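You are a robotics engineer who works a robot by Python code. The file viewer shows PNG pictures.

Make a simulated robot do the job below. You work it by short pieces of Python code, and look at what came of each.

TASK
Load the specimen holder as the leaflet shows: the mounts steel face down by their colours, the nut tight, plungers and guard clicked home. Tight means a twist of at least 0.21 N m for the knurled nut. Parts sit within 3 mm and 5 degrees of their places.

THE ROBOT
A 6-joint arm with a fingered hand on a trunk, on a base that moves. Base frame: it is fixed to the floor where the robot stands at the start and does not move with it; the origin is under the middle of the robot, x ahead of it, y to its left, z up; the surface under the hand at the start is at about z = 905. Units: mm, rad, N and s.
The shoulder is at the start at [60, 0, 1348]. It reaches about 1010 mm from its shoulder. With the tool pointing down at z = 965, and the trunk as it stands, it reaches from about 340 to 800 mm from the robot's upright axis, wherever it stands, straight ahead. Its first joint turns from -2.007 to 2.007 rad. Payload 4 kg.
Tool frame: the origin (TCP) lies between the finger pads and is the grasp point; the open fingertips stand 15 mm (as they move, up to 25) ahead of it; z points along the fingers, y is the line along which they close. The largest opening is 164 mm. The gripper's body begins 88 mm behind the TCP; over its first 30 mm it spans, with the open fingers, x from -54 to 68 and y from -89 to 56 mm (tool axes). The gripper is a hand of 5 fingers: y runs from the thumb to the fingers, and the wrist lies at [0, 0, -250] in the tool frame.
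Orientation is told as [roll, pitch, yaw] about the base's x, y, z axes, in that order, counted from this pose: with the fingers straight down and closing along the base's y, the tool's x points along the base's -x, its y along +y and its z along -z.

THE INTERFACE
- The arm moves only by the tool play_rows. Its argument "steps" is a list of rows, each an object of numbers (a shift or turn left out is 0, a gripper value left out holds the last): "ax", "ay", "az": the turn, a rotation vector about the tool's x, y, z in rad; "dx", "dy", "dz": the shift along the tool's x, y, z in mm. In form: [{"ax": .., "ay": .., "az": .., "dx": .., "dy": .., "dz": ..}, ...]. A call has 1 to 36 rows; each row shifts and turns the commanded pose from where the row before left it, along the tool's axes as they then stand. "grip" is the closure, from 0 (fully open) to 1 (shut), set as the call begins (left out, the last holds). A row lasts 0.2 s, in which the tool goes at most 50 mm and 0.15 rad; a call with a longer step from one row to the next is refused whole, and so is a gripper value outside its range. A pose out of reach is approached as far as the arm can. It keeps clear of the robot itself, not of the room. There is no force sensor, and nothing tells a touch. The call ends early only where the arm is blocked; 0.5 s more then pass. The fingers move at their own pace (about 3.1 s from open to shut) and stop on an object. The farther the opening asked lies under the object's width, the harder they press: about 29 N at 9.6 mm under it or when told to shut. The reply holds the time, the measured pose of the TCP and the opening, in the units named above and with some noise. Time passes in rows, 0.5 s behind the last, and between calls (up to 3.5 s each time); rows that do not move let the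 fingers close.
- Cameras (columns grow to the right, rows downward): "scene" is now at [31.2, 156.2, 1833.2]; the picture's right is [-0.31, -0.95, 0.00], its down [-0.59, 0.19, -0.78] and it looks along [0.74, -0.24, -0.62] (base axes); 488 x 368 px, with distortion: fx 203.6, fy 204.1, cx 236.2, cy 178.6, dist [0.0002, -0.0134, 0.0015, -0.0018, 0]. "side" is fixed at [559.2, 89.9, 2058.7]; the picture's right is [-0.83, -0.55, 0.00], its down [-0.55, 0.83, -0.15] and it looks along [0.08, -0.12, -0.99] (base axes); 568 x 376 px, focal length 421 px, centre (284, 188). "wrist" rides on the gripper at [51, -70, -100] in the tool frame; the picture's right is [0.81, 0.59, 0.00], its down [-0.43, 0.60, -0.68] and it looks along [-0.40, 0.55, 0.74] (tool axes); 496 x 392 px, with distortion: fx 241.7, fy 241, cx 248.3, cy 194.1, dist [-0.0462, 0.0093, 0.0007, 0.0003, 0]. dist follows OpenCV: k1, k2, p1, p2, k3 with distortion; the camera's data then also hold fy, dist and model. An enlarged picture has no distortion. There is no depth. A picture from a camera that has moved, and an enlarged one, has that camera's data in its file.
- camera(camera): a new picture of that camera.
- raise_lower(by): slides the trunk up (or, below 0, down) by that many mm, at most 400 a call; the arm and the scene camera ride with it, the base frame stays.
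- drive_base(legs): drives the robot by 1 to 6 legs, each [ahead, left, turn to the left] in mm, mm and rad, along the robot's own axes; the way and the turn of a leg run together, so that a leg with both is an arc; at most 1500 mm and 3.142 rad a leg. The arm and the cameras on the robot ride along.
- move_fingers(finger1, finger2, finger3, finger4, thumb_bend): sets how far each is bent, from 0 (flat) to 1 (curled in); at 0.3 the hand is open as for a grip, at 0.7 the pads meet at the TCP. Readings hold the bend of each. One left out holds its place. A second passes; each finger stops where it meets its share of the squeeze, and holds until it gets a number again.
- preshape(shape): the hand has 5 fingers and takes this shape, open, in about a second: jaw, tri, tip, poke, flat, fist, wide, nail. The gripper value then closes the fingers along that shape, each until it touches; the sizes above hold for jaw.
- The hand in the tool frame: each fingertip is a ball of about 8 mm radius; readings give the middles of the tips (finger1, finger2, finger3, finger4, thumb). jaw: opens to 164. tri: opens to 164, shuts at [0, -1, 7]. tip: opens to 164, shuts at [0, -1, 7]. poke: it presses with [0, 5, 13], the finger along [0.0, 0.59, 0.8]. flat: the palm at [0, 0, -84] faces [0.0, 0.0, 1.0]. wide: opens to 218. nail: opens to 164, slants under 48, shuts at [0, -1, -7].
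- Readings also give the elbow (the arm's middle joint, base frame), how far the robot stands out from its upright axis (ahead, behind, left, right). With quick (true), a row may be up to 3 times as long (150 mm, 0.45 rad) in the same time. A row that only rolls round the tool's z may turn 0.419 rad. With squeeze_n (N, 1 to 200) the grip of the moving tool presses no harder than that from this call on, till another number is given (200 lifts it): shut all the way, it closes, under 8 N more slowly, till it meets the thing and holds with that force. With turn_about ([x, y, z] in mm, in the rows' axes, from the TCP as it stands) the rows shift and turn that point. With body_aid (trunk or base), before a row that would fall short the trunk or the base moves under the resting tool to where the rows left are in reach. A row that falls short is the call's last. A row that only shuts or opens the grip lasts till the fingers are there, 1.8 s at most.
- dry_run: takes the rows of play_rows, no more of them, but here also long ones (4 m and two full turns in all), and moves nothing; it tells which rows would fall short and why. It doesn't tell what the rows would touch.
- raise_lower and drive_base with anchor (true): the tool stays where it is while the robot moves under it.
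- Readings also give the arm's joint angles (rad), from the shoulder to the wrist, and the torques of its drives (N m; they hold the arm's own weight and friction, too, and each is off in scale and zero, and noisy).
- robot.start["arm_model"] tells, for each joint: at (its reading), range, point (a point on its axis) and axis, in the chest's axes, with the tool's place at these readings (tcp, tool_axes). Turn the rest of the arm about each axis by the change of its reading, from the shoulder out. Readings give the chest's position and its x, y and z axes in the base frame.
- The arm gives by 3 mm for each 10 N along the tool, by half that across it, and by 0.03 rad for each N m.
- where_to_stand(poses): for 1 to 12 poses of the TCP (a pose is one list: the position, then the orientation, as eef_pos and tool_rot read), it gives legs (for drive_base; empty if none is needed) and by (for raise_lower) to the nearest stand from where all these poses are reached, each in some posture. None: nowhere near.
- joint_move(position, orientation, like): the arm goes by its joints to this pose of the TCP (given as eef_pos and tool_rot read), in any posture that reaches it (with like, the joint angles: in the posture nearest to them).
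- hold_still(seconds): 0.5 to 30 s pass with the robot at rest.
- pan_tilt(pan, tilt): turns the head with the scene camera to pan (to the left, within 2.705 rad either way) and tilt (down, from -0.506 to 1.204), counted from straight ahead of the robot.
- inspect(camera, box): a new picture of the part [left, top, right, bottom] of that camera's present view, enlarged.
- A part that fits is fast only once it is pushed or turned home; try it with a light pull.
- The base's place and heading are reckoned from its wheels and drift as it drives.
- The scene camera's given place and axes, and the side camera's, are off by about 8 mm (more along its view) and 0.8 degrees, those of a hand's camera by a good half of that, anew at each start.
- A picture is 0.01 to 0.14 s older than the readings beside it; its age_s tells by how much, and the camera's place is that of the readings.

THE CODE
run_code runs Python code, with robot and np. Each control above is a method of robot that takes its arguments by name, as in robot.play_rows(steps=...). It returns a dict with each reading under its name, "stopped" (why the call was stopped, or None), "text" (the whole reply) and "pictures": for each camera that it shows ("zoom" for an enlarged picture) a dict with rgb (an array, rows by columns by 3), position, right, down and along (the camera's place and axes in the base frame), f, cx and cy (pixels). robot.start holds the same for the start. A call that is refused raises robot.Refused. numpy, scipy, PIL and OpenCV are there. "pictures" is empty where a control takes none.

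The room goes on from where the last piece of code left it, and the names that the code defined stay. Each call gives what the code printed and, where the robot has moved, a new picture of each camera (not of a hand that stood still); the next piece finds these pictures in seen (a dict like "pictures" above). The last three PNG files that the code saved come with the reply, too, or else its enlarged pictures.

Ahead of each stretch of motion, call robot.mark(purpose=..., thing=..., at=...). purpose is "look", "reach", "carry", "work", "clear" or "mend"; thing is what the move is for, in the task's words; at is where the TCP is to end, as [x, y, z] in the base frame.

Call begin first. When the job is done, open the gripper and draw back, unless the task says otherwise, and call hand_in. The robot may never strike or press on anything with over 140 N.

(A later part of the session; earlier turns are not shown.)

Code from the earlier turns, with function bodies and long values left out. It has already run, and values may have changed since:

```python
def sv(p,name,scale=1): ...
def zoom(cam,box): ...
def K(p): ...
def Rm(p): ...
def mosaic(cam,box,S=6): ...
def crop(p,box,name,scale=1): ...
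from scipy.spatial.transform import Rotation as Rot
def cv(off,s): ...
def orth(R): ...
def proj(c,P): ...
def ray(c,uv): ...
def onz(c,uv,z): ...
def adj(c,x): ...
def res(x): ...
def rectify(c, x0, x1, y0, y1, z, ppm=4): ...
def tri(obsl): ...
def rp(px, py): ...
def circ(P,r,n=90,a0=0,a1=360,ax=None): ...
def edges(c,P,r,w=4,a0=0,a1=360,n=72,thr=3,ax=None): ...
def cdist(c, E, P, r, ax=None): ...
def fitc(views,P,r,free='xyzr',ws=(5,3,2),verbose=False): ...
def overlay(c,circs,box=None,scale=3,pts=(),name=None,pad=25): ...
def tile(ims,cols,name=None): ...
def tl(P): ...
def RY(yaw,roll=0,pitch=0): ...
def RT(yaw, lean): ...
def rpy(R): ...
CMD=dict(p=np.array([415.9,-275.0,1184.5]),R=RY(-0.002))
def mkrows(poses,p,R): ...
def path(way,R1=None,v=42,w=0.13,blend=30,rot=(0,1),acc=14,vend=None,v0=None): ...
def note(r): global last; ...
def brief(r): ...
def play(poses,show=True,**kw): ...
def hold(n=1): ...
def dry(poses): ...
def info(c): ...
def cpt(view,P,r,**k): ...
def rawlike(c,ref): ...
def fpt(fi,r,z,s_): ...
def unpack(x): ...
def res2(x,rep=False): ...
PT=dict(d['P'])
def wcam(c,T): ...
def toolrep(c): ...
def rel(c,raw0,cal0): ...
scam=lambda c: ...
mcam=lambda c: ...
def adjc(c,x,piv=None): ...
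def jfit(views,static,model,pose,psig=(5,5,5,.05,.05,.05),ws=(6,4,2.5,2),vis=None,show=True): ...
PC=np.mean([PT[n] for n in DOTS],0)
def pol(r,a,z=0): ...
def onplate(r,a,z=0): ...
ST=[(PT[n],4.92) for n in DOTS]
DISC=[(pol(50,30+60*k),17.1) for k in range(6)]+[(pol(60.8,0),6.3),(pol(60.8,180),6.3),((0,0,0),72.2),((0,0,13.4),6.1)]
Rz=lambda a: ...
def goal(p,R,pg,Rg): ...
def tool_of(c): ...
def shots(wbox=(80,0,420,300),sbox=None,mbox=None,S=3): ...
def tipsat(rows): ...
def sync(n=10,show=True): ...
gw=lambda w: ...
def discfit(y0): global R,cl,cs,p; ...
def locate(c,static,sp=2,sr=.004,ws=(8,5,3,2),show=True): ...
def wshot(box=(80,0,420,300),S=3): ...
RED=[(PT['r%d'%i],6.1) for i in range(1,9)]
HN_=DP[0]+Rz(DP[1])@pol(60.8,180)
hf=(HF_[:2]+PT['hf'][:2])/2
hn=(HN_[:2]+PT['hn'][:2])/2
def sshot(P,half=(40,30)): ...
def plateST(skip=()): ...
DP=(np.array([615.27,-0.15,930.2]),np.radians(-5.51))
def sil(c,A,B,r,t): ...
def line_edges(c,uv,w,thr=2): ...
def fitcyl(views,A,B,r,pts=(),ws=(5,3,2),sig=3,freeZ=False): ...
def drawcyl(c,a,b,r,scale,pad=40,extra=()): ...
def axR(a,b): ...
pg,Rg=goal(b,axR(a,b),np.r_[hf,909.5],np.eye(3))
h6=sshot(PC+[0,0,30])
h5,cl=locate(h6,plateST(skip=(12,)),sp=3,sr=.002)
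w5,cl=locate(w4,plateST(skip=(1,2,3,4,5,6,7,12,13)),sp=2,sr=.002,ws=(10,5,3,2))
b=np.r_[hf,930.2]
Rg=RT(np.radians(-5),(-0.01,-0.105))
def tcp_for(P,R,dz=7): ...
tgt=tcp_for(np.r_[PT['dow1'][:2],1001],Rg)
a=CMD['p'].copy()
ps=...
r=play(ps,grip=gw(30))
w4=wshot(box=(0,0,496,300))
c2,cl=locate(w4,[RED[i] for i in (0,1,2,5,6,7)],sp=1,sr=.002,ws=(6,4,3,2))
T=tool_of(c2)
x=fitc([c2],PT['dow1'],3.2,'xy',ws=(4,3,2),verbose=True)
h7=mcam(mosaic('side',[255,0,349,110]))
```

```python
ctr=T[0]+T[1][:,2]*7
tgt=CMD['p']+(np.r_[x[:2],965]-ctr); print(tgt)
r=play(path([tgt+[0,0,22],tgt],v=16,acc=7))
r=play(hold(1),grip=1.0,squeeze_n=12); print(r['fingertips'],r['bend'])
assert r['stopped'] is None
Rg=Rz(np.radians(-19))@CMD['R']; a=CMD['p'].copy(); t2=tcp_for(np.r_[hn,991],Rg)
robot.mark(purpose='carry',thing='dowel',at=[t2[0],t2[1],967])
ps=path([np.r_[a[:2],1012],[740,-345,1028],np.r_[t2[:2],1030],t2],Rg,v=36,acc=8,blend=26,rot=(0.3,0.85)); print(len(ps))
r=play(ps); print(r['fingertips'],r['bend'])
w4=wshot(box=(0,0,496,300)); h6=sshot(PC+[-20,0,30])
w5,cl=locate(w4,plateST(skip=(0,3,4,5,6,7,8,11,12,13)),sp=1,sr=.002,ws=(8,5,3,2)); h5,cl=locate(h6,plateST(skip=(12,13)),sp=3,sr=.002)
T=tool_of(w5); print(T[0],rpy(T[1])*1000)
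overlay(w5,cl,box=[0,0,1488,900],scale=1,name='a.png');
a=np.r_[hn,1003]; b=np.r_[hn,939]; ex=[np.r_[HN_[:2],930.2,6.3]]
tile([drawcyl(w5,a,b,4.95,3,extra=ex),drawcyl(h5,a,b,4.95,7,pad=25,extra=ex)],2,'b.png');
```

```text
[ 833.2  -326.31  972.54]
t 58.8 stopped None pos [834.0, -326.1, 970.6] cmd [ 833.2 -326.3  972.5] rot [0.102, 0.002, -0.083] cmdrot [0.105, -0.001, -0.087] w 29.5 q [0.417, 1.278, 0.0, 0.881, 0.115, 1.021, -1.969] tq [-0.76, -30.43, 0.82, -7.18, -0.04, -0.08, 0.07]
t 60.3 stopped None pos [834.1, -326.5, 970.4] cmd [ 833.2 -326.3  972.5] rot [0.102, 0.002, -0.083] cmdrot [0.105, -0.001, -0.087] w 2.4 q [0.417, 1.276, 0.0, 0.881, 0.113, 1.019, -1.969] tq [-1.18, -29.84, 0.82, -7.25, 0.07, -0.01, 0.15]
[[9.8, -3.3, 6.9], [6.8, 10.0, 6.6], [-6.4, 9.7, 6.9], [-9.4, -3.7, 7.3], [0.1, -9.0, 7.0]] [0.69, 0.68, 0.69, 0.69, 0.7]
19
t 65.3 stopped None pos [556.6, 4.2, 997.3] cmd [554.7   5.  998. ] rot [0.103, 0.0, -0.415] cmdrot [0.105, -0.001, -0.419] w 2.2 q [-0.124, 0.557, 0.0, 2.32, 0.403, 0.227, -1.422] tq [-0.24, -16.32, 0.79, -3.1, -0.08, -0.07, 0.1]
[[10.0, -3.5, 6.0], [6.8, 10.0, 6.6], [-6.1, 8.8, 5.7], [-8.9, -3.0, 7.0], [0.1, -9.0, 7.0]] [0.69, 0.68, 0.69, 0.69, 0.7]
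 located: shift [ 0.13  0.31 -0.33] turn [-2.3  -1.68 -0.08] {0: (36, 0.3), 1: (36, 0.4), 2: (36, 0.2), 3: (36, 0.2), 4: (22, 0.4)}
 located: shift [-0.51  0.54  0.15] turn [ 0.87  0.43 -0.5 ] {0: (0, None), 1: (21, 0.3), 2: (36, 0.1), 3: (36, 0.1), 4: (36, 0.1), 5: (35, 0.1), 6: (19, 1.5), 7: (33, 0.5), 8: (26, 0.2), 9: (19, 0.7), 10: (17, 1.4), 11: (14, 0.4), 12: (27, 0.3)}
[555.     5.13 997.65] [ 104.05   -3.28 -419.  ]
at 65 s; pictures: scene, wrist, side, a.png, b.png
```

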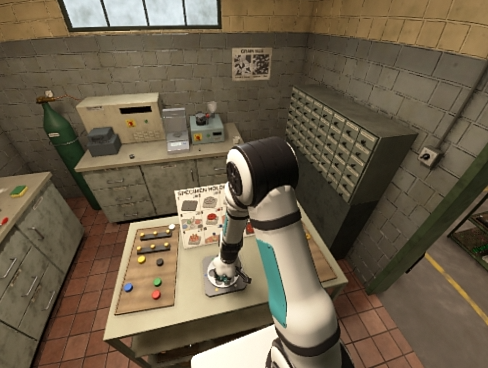

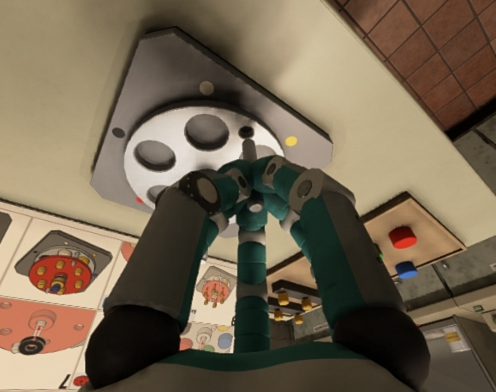

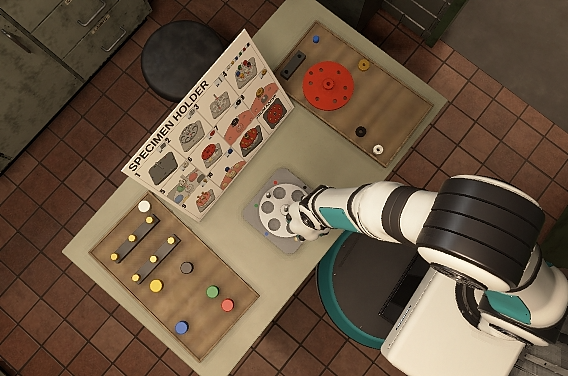

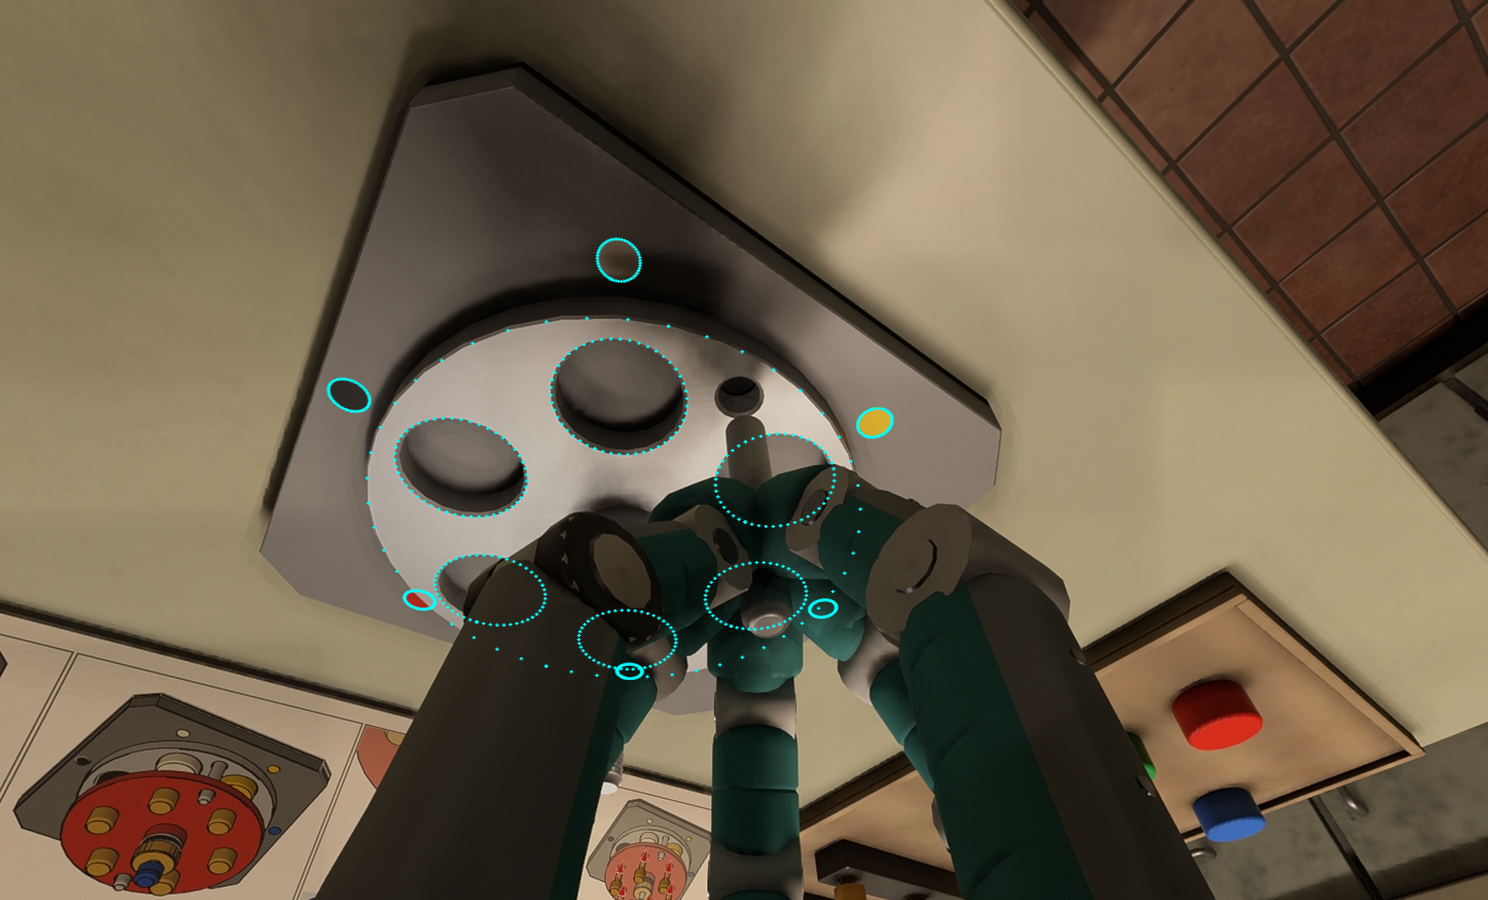

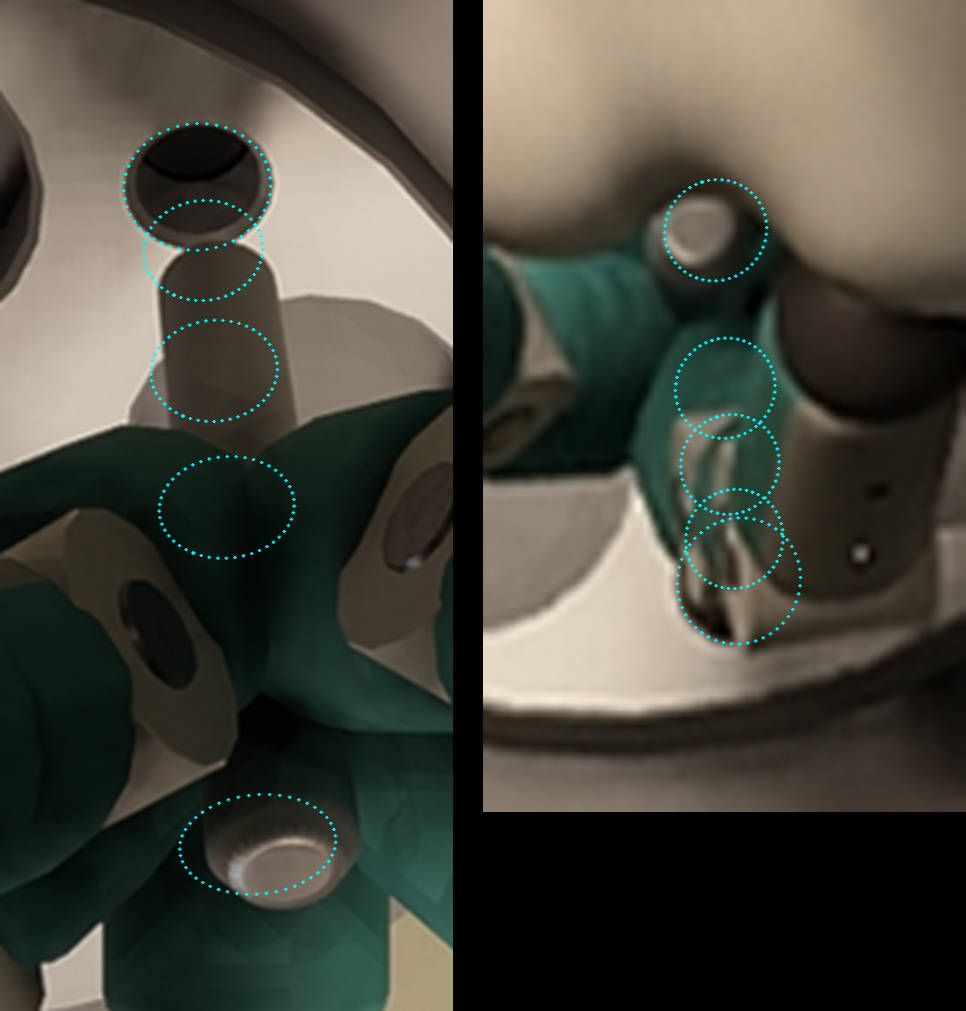

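```python
ut=proj(w5,a)+np.array([25,25])/3; us=proj(h5,a)+np.array([-18,-1])/7; ub=proj(w5,b)+np.array([15,35])/3
top=tri([(w5,ut),(h5,us)]); print(top,proj(w5,top)-ut,proj(h5,top)-us)
bot=onz(w5,ub,top[2]-63.6); print(bot,np.degrees((top-bot)[:2]/63.6))
tile([drawcyl(w5,top,bot,4.95,3,extra=ex),drawcyl(h5,top,bot,4.95,7,pad=25,extra=ex)],2,'b.png');
print('grasp centre',T[0]+T[1][:,2]*7,'dowel there',top+(bot-top)*(top[2]-990.7)/63.6)
```

```text
[ 555.      7.47 1004.39] [ 0.15 -0.12] [ 0.01 -0.06]
[556.4    7.84 940.79] [-1.26 -0.33]
grasp centre [555.32   5.78 990.68] dowel there [555.31   7.55 990.7 ]
at 65 s; pictures: b.png
```

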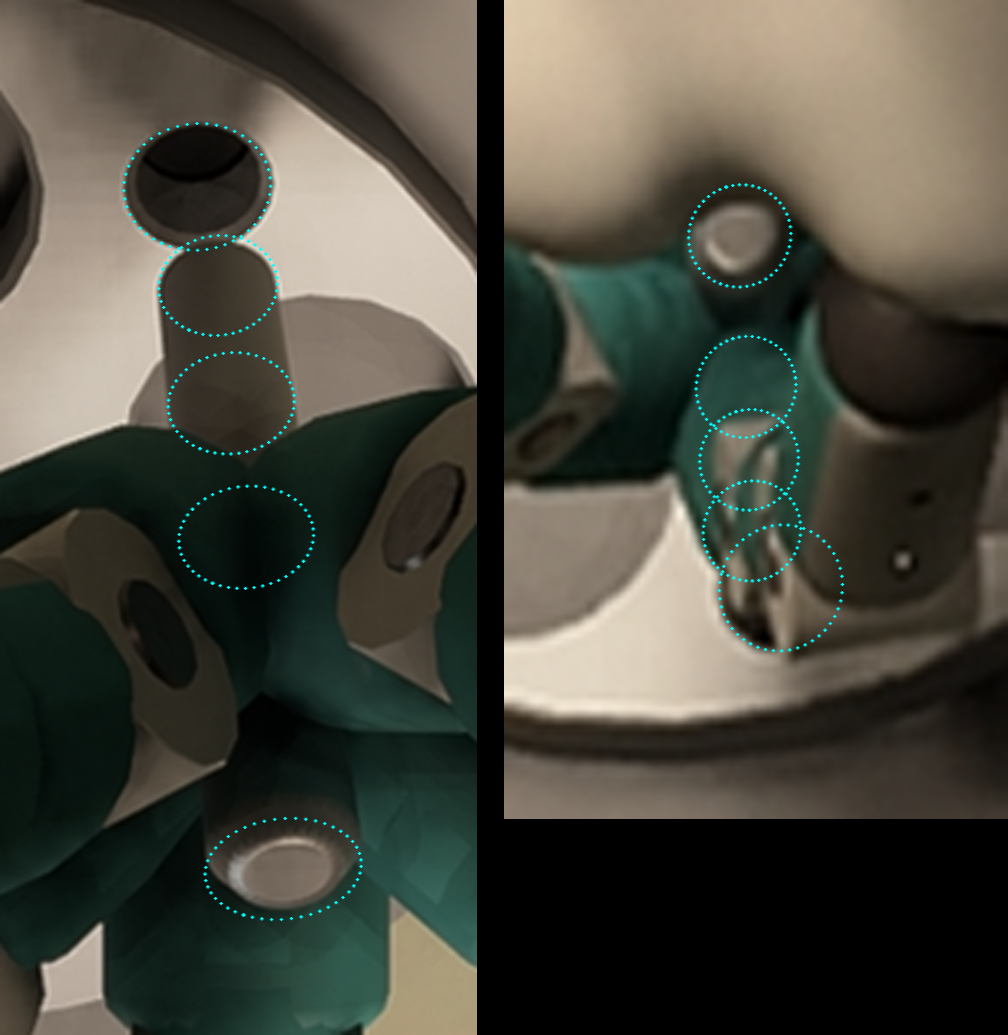

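```python
pg,Rg=goal(top,axR(top,bot),np.r_[hn,970.3],np.eye(3)); print(pg,rpy(Rg))
ps=path([pg+[0,0,28],pg],Rg,v=5,acc=3,blend=3,rot=(0,0.17),w=0.02); print(len(ps))
r=play(ps); print(r['fingertips'])
w4=wshot(box=(0,0,496,300)); h6=sshot(PC+[-20,0,30])
w5,cl=locate(w4,plateST(skip=(0,3,4,5,6,7,8,11,12,13)),sp=2,sr=.002,ws=(12,8,5,3,2)); h5,cl=locate(h6,plateST(skip=(12,13)),sp=3,sr=.002)
T=tool_of(w5); print(T[0],rpy(T[1])*1000)
a=np.r_[hn,972.6]; b=np.r_[hn,930.2]
tile([drawcyl(w5,a,b,4.95,3,extra=ex),drawcyl(h5,a,b,4.95,7,pad=25,extra=ex)],2,'b.png');
```

```text
[554.58   3.24 963.89] [ 0.09  0.02 -0.42]
8
t 67.3 stopped None pos [556.0, 2.5, 966.0] cmd [554.6   3.2 963.9] rot [0.094, 0.014, -0.418] cmdrot [0.091, 0.017, -0.419] w 2.2 q [-0.119, 0.66, 0.0, 2.276, 0.487, 0.19, -1.515] tq [-0.74, -14.64, 0.78, -2.41, -0.18, -0.12, 0.14]
[[10.0, -1.9, 5.6], [6.8, 10.0, 6.6], [-6.1, 8.8, 5.7], [-8.9, -3.0, 7.0], [-0.1, -7.4, 6.8]]
 located: shift [-0.35 -0.52  2.1 ] turn [ 0.95 -4.37 -0.73] {0: (36, 0.3), 1: (36, 0.3), 2: (25, 0.4), 3: (28, 0.2), 4: (20, 0.5)}
 located: shift [-0.73  0.5   0.07] turn [ 1.05  0.11 -0.5 ] {0: (15, 1.3), 1: (26, 0.3), 2: (36, 0.1), 3: (36, 0.1), 4: (36, 0.1), 5: (34, 0.1), 6: (22, 0.5), 7: (32, 0.4), 8: (21, 0.6), 9: (18, 1.5), 10: (19, 1.3), 11: (9, 2.0), 12: (26, 0.2)}
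[554.69   2.75 966.42] [  93.87   13.31 -419.73]
at 67 s; pictures: scene, wrist, side, b.png
```

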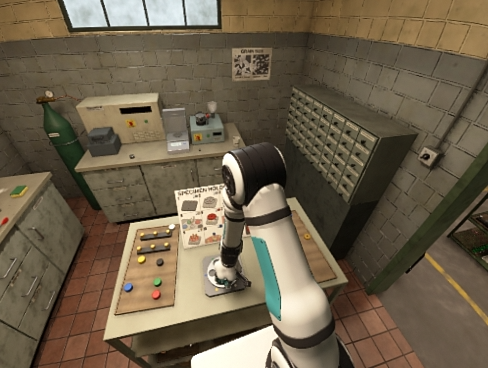

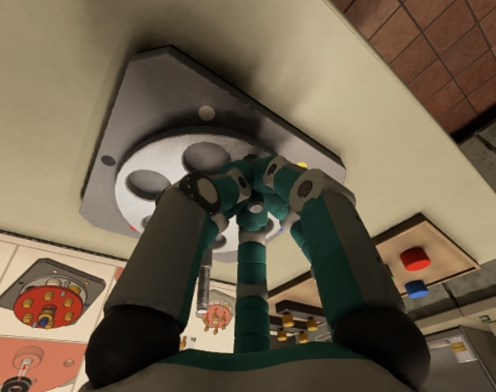

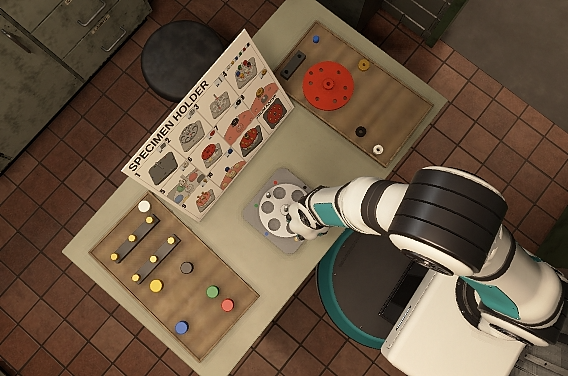

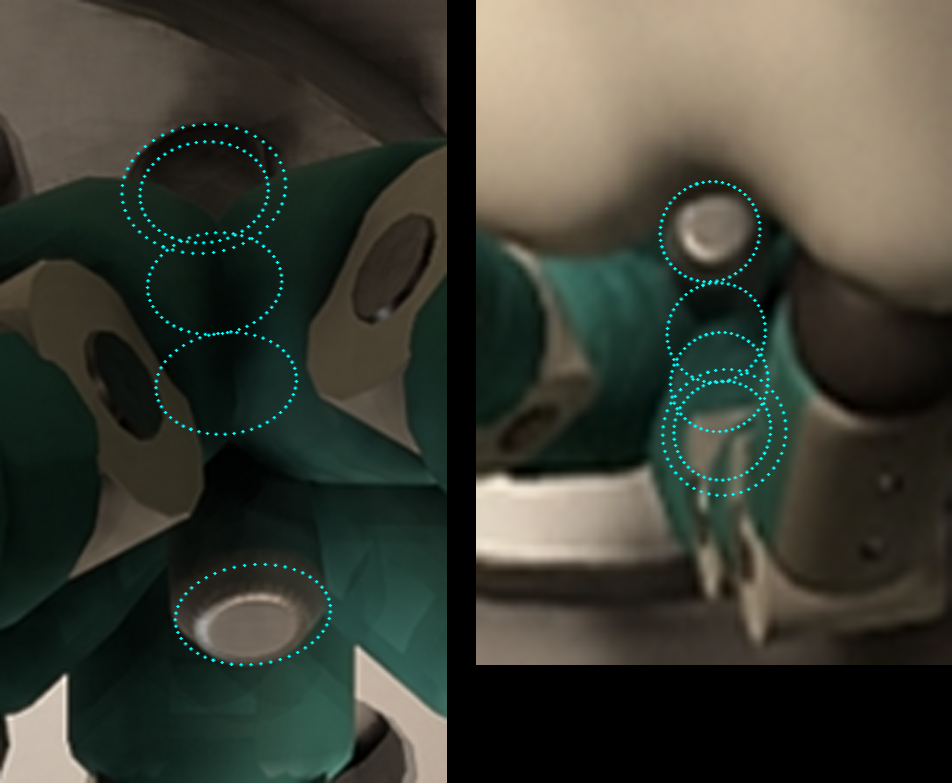

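```python
a=CMD['p'].copy()
robot.mark(purpose='clear',thing='dowel',at=[a[0],a[1],1055])
r=play(hold(2)+path([np.r_[a[:2],1030],[a[0],25,1058]],RY(np.radians(-12)),v=34,acc=12,rot=(0.55,1),blend=20),grip=gw(30))
robot.mark(purpose='reach',thing='red mount',at=[604,290,933])
r=robot.preshape(shape='tri'); note(r); print(r['text'])
r=play(path([[581,112,1082]],RY(np.radians(25)),v=10,acc=5),grip=gw(46)); print(r['fingertips'],r['bend'])
r=robot.drive_base(legs=[[23.5,178.5,0]]); note(r); print(r['text'])
```

```text
t 70.3 stopped None pos [555.4, 24.2, 1056.5] cmd [ 554.6   25.  1058. ] rot [-0.004, 0.001, -0.206] cmdrot [-0.0, 0.0, -0.209] w 29.6 q [-0.232, 0.405, 0.0, 2.299, -0.003, 0.438, -1.131] tq [-1.03, -16.21, 0.85, -4.71, -0.15, 0.02, 0.1]
time_s: 71.2
eef_pos: [555.6, 24.4, 1056.4]
tool_rot: [-0.004, 0.001, -0.206]
grip_width: 158.7
shape: tri
bend: [0.08, 0.31, 0.3, 0.05, 0.32]
fingertips: [[110.2, -36.2, -9.3], [52.9, 71.3, 7.1], [-51.6, 71.6, 8.4], [-110.9, -35.8, -8.8], [-0.3, -88.1, 6.9]]
joint angles: [-0.232, 0.407, 0.0, 2.299, -0.002, 0.44, -1.133]
joint torques: [-0.67, -15.87, 0.74, -4.51, -0.12, -0.06, 0.09]
elbow: [355.1, -23.9, 1656.3]
trunk travel left (down, up): [-876.0, 114.0]
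robot x, y, heading: [122.8, -62.2, -0.004]
stands out: [547.0, 341.0, 318.0, 319.0]
chest position: [125.2, -63.5, 1348.2]
chest axes: [[1.0, -0.0018, -0.0011], [0.0018, 1.0, -0.0012], [0.0011, 0.0012, 1.0]]
head pan, tilt: [-0.314, 0.67]
t 73.9 stopped None pos [582.1, 111.3, 1078.5] cmd [ 581.  112. 1082.] rot [-0.002, 0.003, 0.442] cmdrot [0.0, 0.0, 0.436] w 47.4 q [-0.415, 0.436, 0.0, 2.142, -0.005, 0.565, -1.593] tq [-0.29, -17.52, 0.73, -5.21, -0.07, -0.12, 0.05]
[[112.4, -37.0, -9.9], [17.0, 24.1, 6.2], [-17.6, 23.6, 5.7], [-112.1, -35.8, -10.8], [-0.4, -31.6, 6.6]] [0.0, 0.6, 0.6, 0.0, 0.58]
time_s: 75.9
eef_pos: [605.4, 294.2, 1079.8]
tool_rot: [-0.002, 0.003, 0.443]
grip_width: 45.4
shape: tri
bend: [0.0, 0.59, 0.59, 0.0, 0.58]
fingertips: [[110.5, -35.2, -9.4], [17.3, 24.8, 7.2], [-17.6, 25.3, 6.9], [-112.9, -36.7, -10.6], [0.5, -31.0, 5.4]]
joint angles: [-0.417, 0.436, 0.0, 2.142, -0.005, 0.567, -1.592]
joint torques: [-0.07, -17.91, 0.88, -5.05, -0.06, -0.1, 0.05]
elbow: [373.6, 193.7, 1651.9]
trunk travel left (down, up): [-876.0, 114.0]
robot x, y, heading: [151.1, 114.9, 0.003]
stands out: [588.0, 346.0, 308.0, 308.0]
chest position: [148.6, 118.7, 1348.0]
chest axes: [[1.0, 0.0017, -0.0013], [-0.0017, 1.0, -0.002], [0.0013, 0.002, 1.0]]
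head pan, tilt: [-0.314, 0.67]
at 76 s; pictures: scene, wrist, side
```

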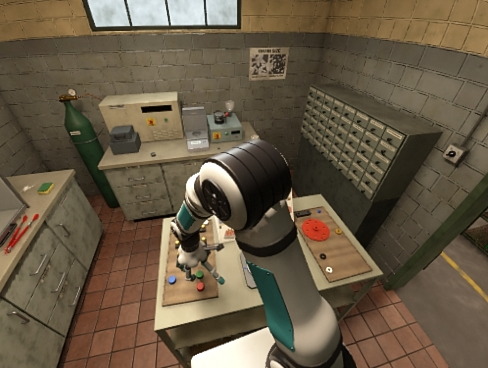

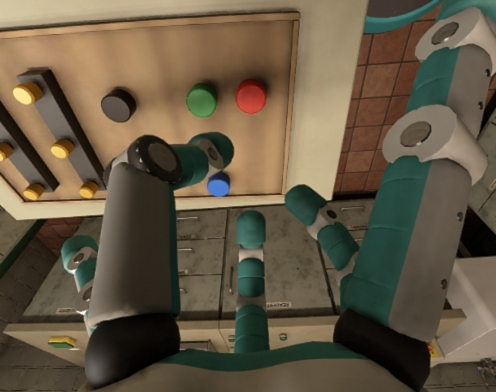

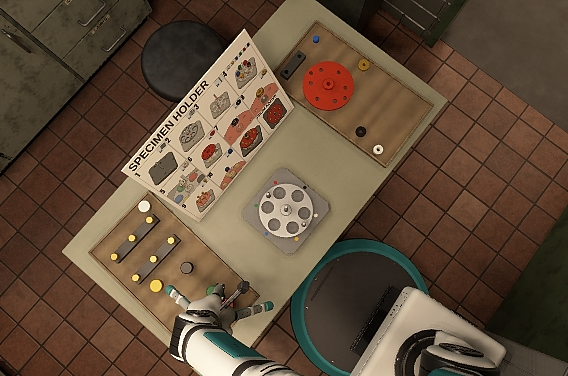

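```python
CMD['p']=CMD['p']+[23.5,179.5,-1]
w4=wshot(box=(0,0,330,230)); TOPS={n:(PT[n],14.5) for n in ['mr','mg','mb','my','mk','mw']}
h7=mcam(mosaic('side',[240,165,334,255]))
cs,p,R,cl=jfit([(h7,.05,.0001)],ST,DISC[:6]+DISC[8:9],(DP[0],Rz(DP[1])),psig=(1,1,.05,.0005,.0005,.02),ws=(3,2))
for hh in (hf,hn): print(fitc([cs[0]],np.r_[hh,972.8],3.2,'xy',ws=(3,2)),hh)
sv(h7,'b.png',2)
r=robot.raise_lower(by=-110); note(r); CMD['p']=CMD['p']-[0,0,110]; brief(r)
wA=w4
w4=wshot(box=(0,0,496,300))
overlay(w4,[np.r_[q[0],q[1]] for q in TOPS.values()]+[np.r_[PT['p%d'%i],7.5] for i in range(1,7)],box=[0,0,1488,900],scale=1,name='a.png');
overlay(wA,[np.r_[q[0],q[1]] for q in TOPS.values()]+[np.r_[PT['p%d'%i],7.5] for i in range(1,7)],box=[0,0,990,690],scale=1.4,name='c.png');
```

```text
view 0 adj [-0.12  0.09 -0.01  0.02  0.03 -0.  ] {0: (24, 0.2), 1: (24, 0.4), 2: (24, 0.3), 3: (24, 0.3), 4: (24, 0.3), 5: (24, 0.3), 6: (57, 0.1), 7: (57, 0.1), 8: (57, 0.2), 9: (57, 0.2), 10: (53, 0.2), 11: (56, 0.2), 12: (120, 0.2)}
 pose [615.28  -0.26 930.19] rpy deg [-0.    0.   -5.47]
[676.5   -6.25 972.8    3.2 ] [675.99  -6.17]
[555.5    5.72 972.8    3.2 ] [555.02   5.71]
t 77.8 stopped None pos [604.6, 292.8, 972.0] cmd [604.5 291.5 971. ] rot [-0.002, 0.003, 0.443] cmdrot [0.0, 0.0, 0.436] w 45.4 q [-0.417, 0.436, 0.0, 2.14, -0.005, 0.567, -1.592] tq [-0.63, -17.05, 0.75, -5.61, -0.12, -0.12, 0.08]
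at 78 s; pictures: scene, wrist, side, b.png, a.png, c.png
```

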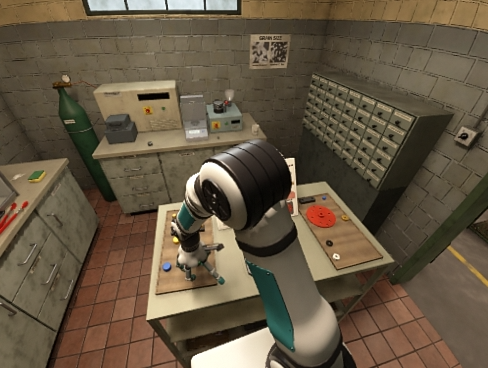

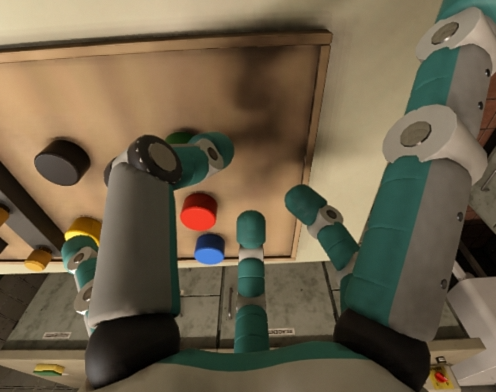

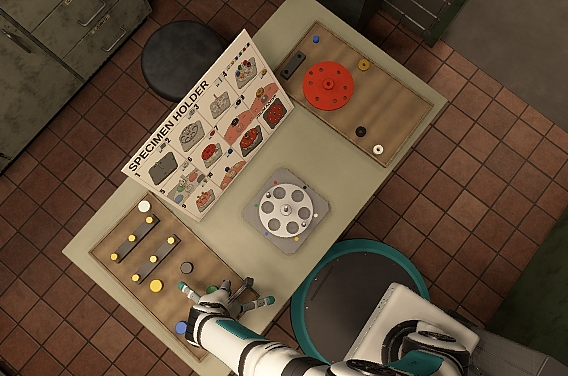

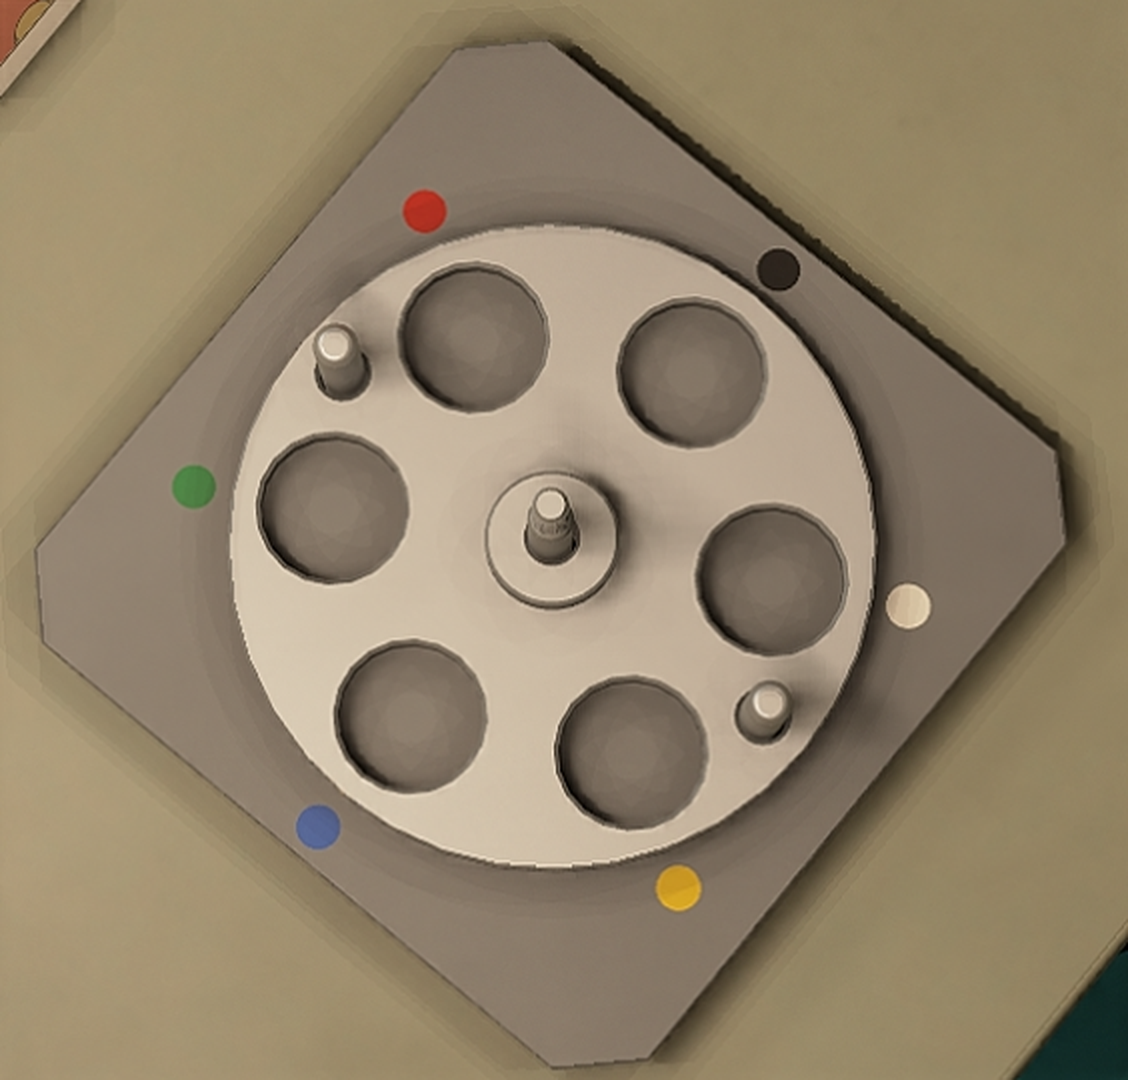

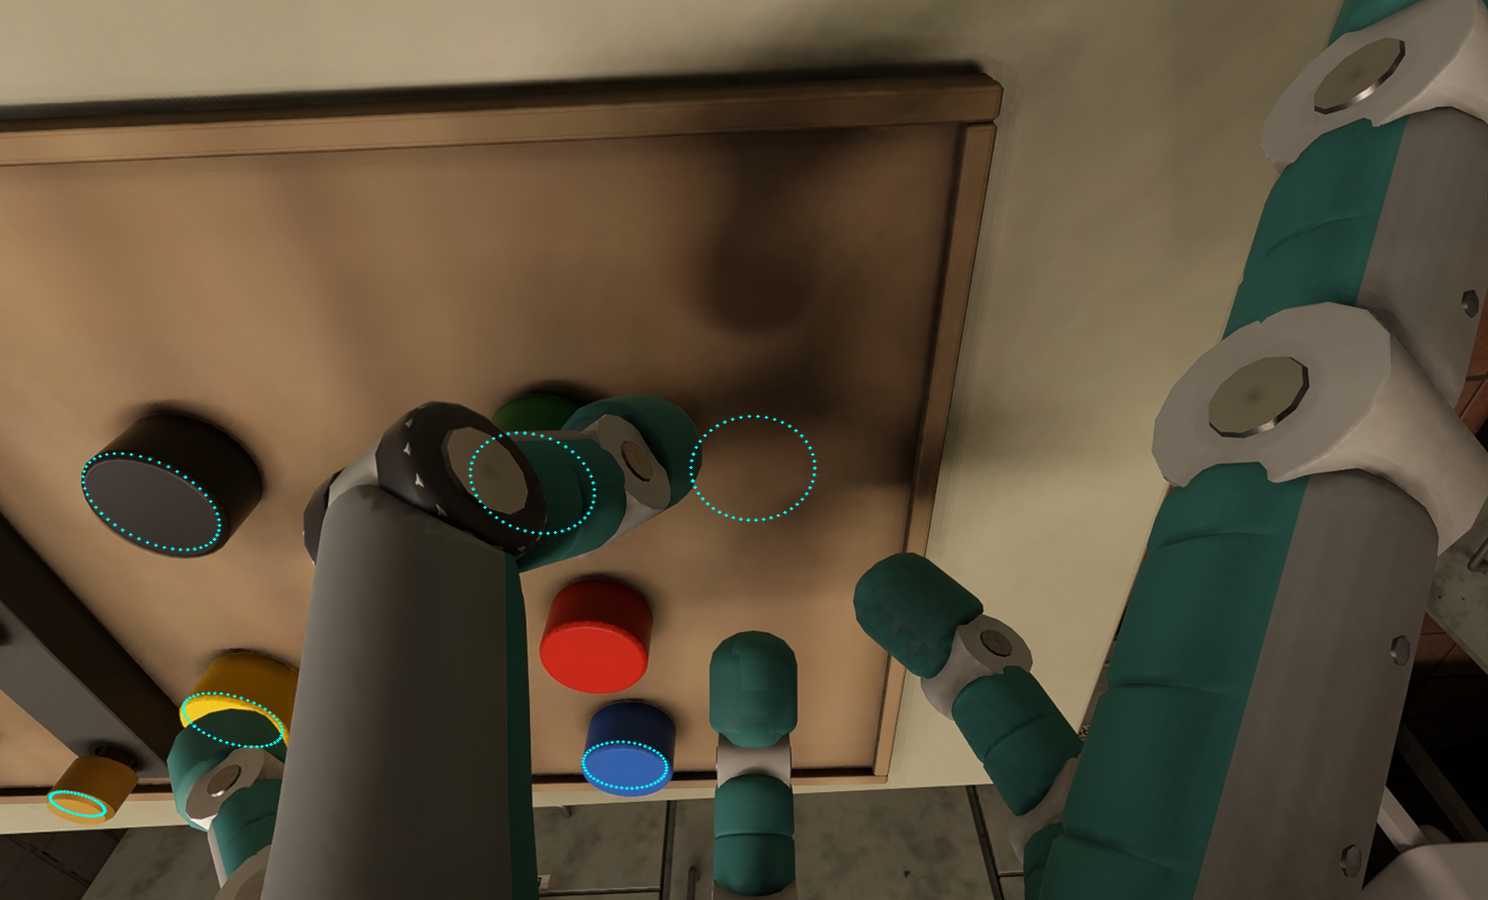

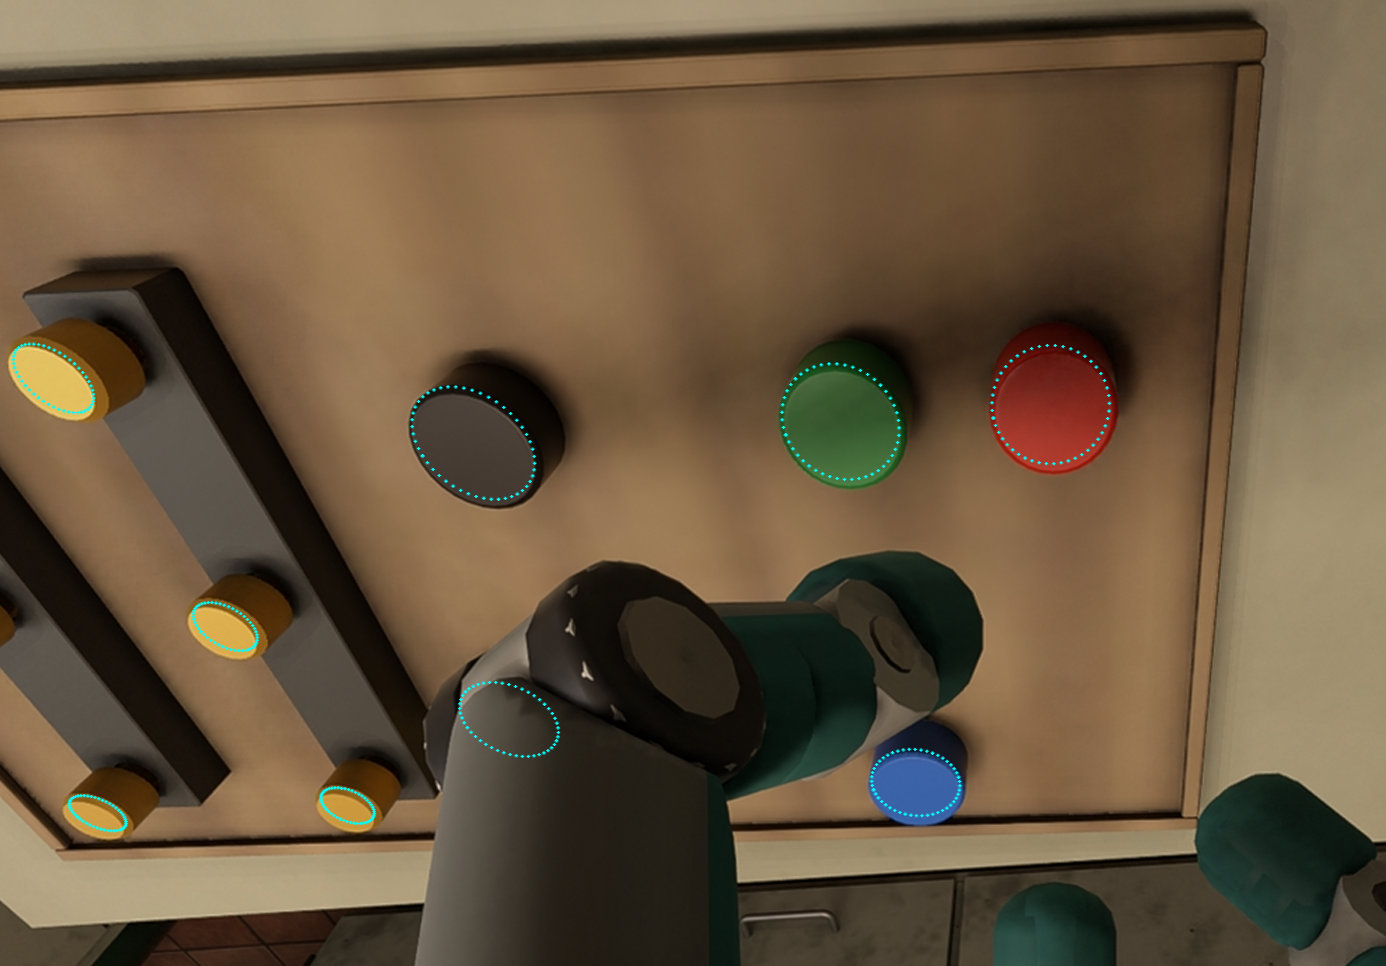

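```python
PLT=[(PT['p%d'%i],7.4) for i in range(1,7)]
cA,cl=locate(wA,[TOPS[n] for n in ['mr','mg','mb','mk']]+[PLT[i] for i in (2,3,4,5)],sp=2,sr=.002,ws=(8,5,3,2))
TA=tool_of(cA); print(TA[0],rpy(TA[1])*1000)
w4b=wcam(w4,(TA[0]-[0,0,110],TA[1]))
cB,cl=locate(w4b,[TOPS[n] for n in ['mb','mk']]+[PLT[5]],sp=1,sr=.001,ws=(6,4,3,2))
TB=tool_of(cB); print(TB[0],rpy(TB[1])*1000)
mr=fitc([cB],onz(cB,(595,660),930.4),14.5,'xyr',verbose=True); print('red',mr)
for n in ['mk','mb']:
    print(n,fitc([cA,cB],PT[n],14.5,'xyzr',ws=(3,2),verbose=True))
ims=[]
for P in (PT['mk'],mr[:3]):
    ims.append(overlay(cB,[np.r_[P[:2],930.4,14.5],np.r_[P[:2],929.4,15.7],np.r_[P[:2],913.4,15.7]],scale=4,pad=15))
tile(ims,2,'a.png')
h6=scam(mosaic('scene',[150,205,231,300])); sv(h6,'b.png',2.5)
h7=mcam(mosaic('side',[100,190,265,360],S=4)); sv(h7,'c.png',2)
```

```text
located: shift [ 0.61  0.1  -3.11] turn [-4.37 -0.83  1.31] {0: (33, 0.4), 1: (34, 0.8), 2: (29, 1.3), 3: (33, 0.5), 4: (36, 1.4), 5: (21, 0.9), 6: (36, 1.6), 7: (36, 1.3)}
[ 605.06  291.18 1077.48] [ -4.31   1.1  437.64]
 located: shift [1.01 0.09 0.78] turn [-0.04  0.63  0.17] {0: (30, 1.1), 1: (34, 0.8), 2: (34, 0.9)}
[605.99 291.27 968.25] [ -4.08   1.69 437.81]
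n [60] med 0.14
red [663.29 344.46 930.4   14.93]
n [64, 61] med 0.25
mk [749.   272.17 930.62  14.79]
n [57, 63] med 0.24
mb [670.91 402.13 930.58  15.09]
at 78 s; pictures: a.png, b.png, c.png
```

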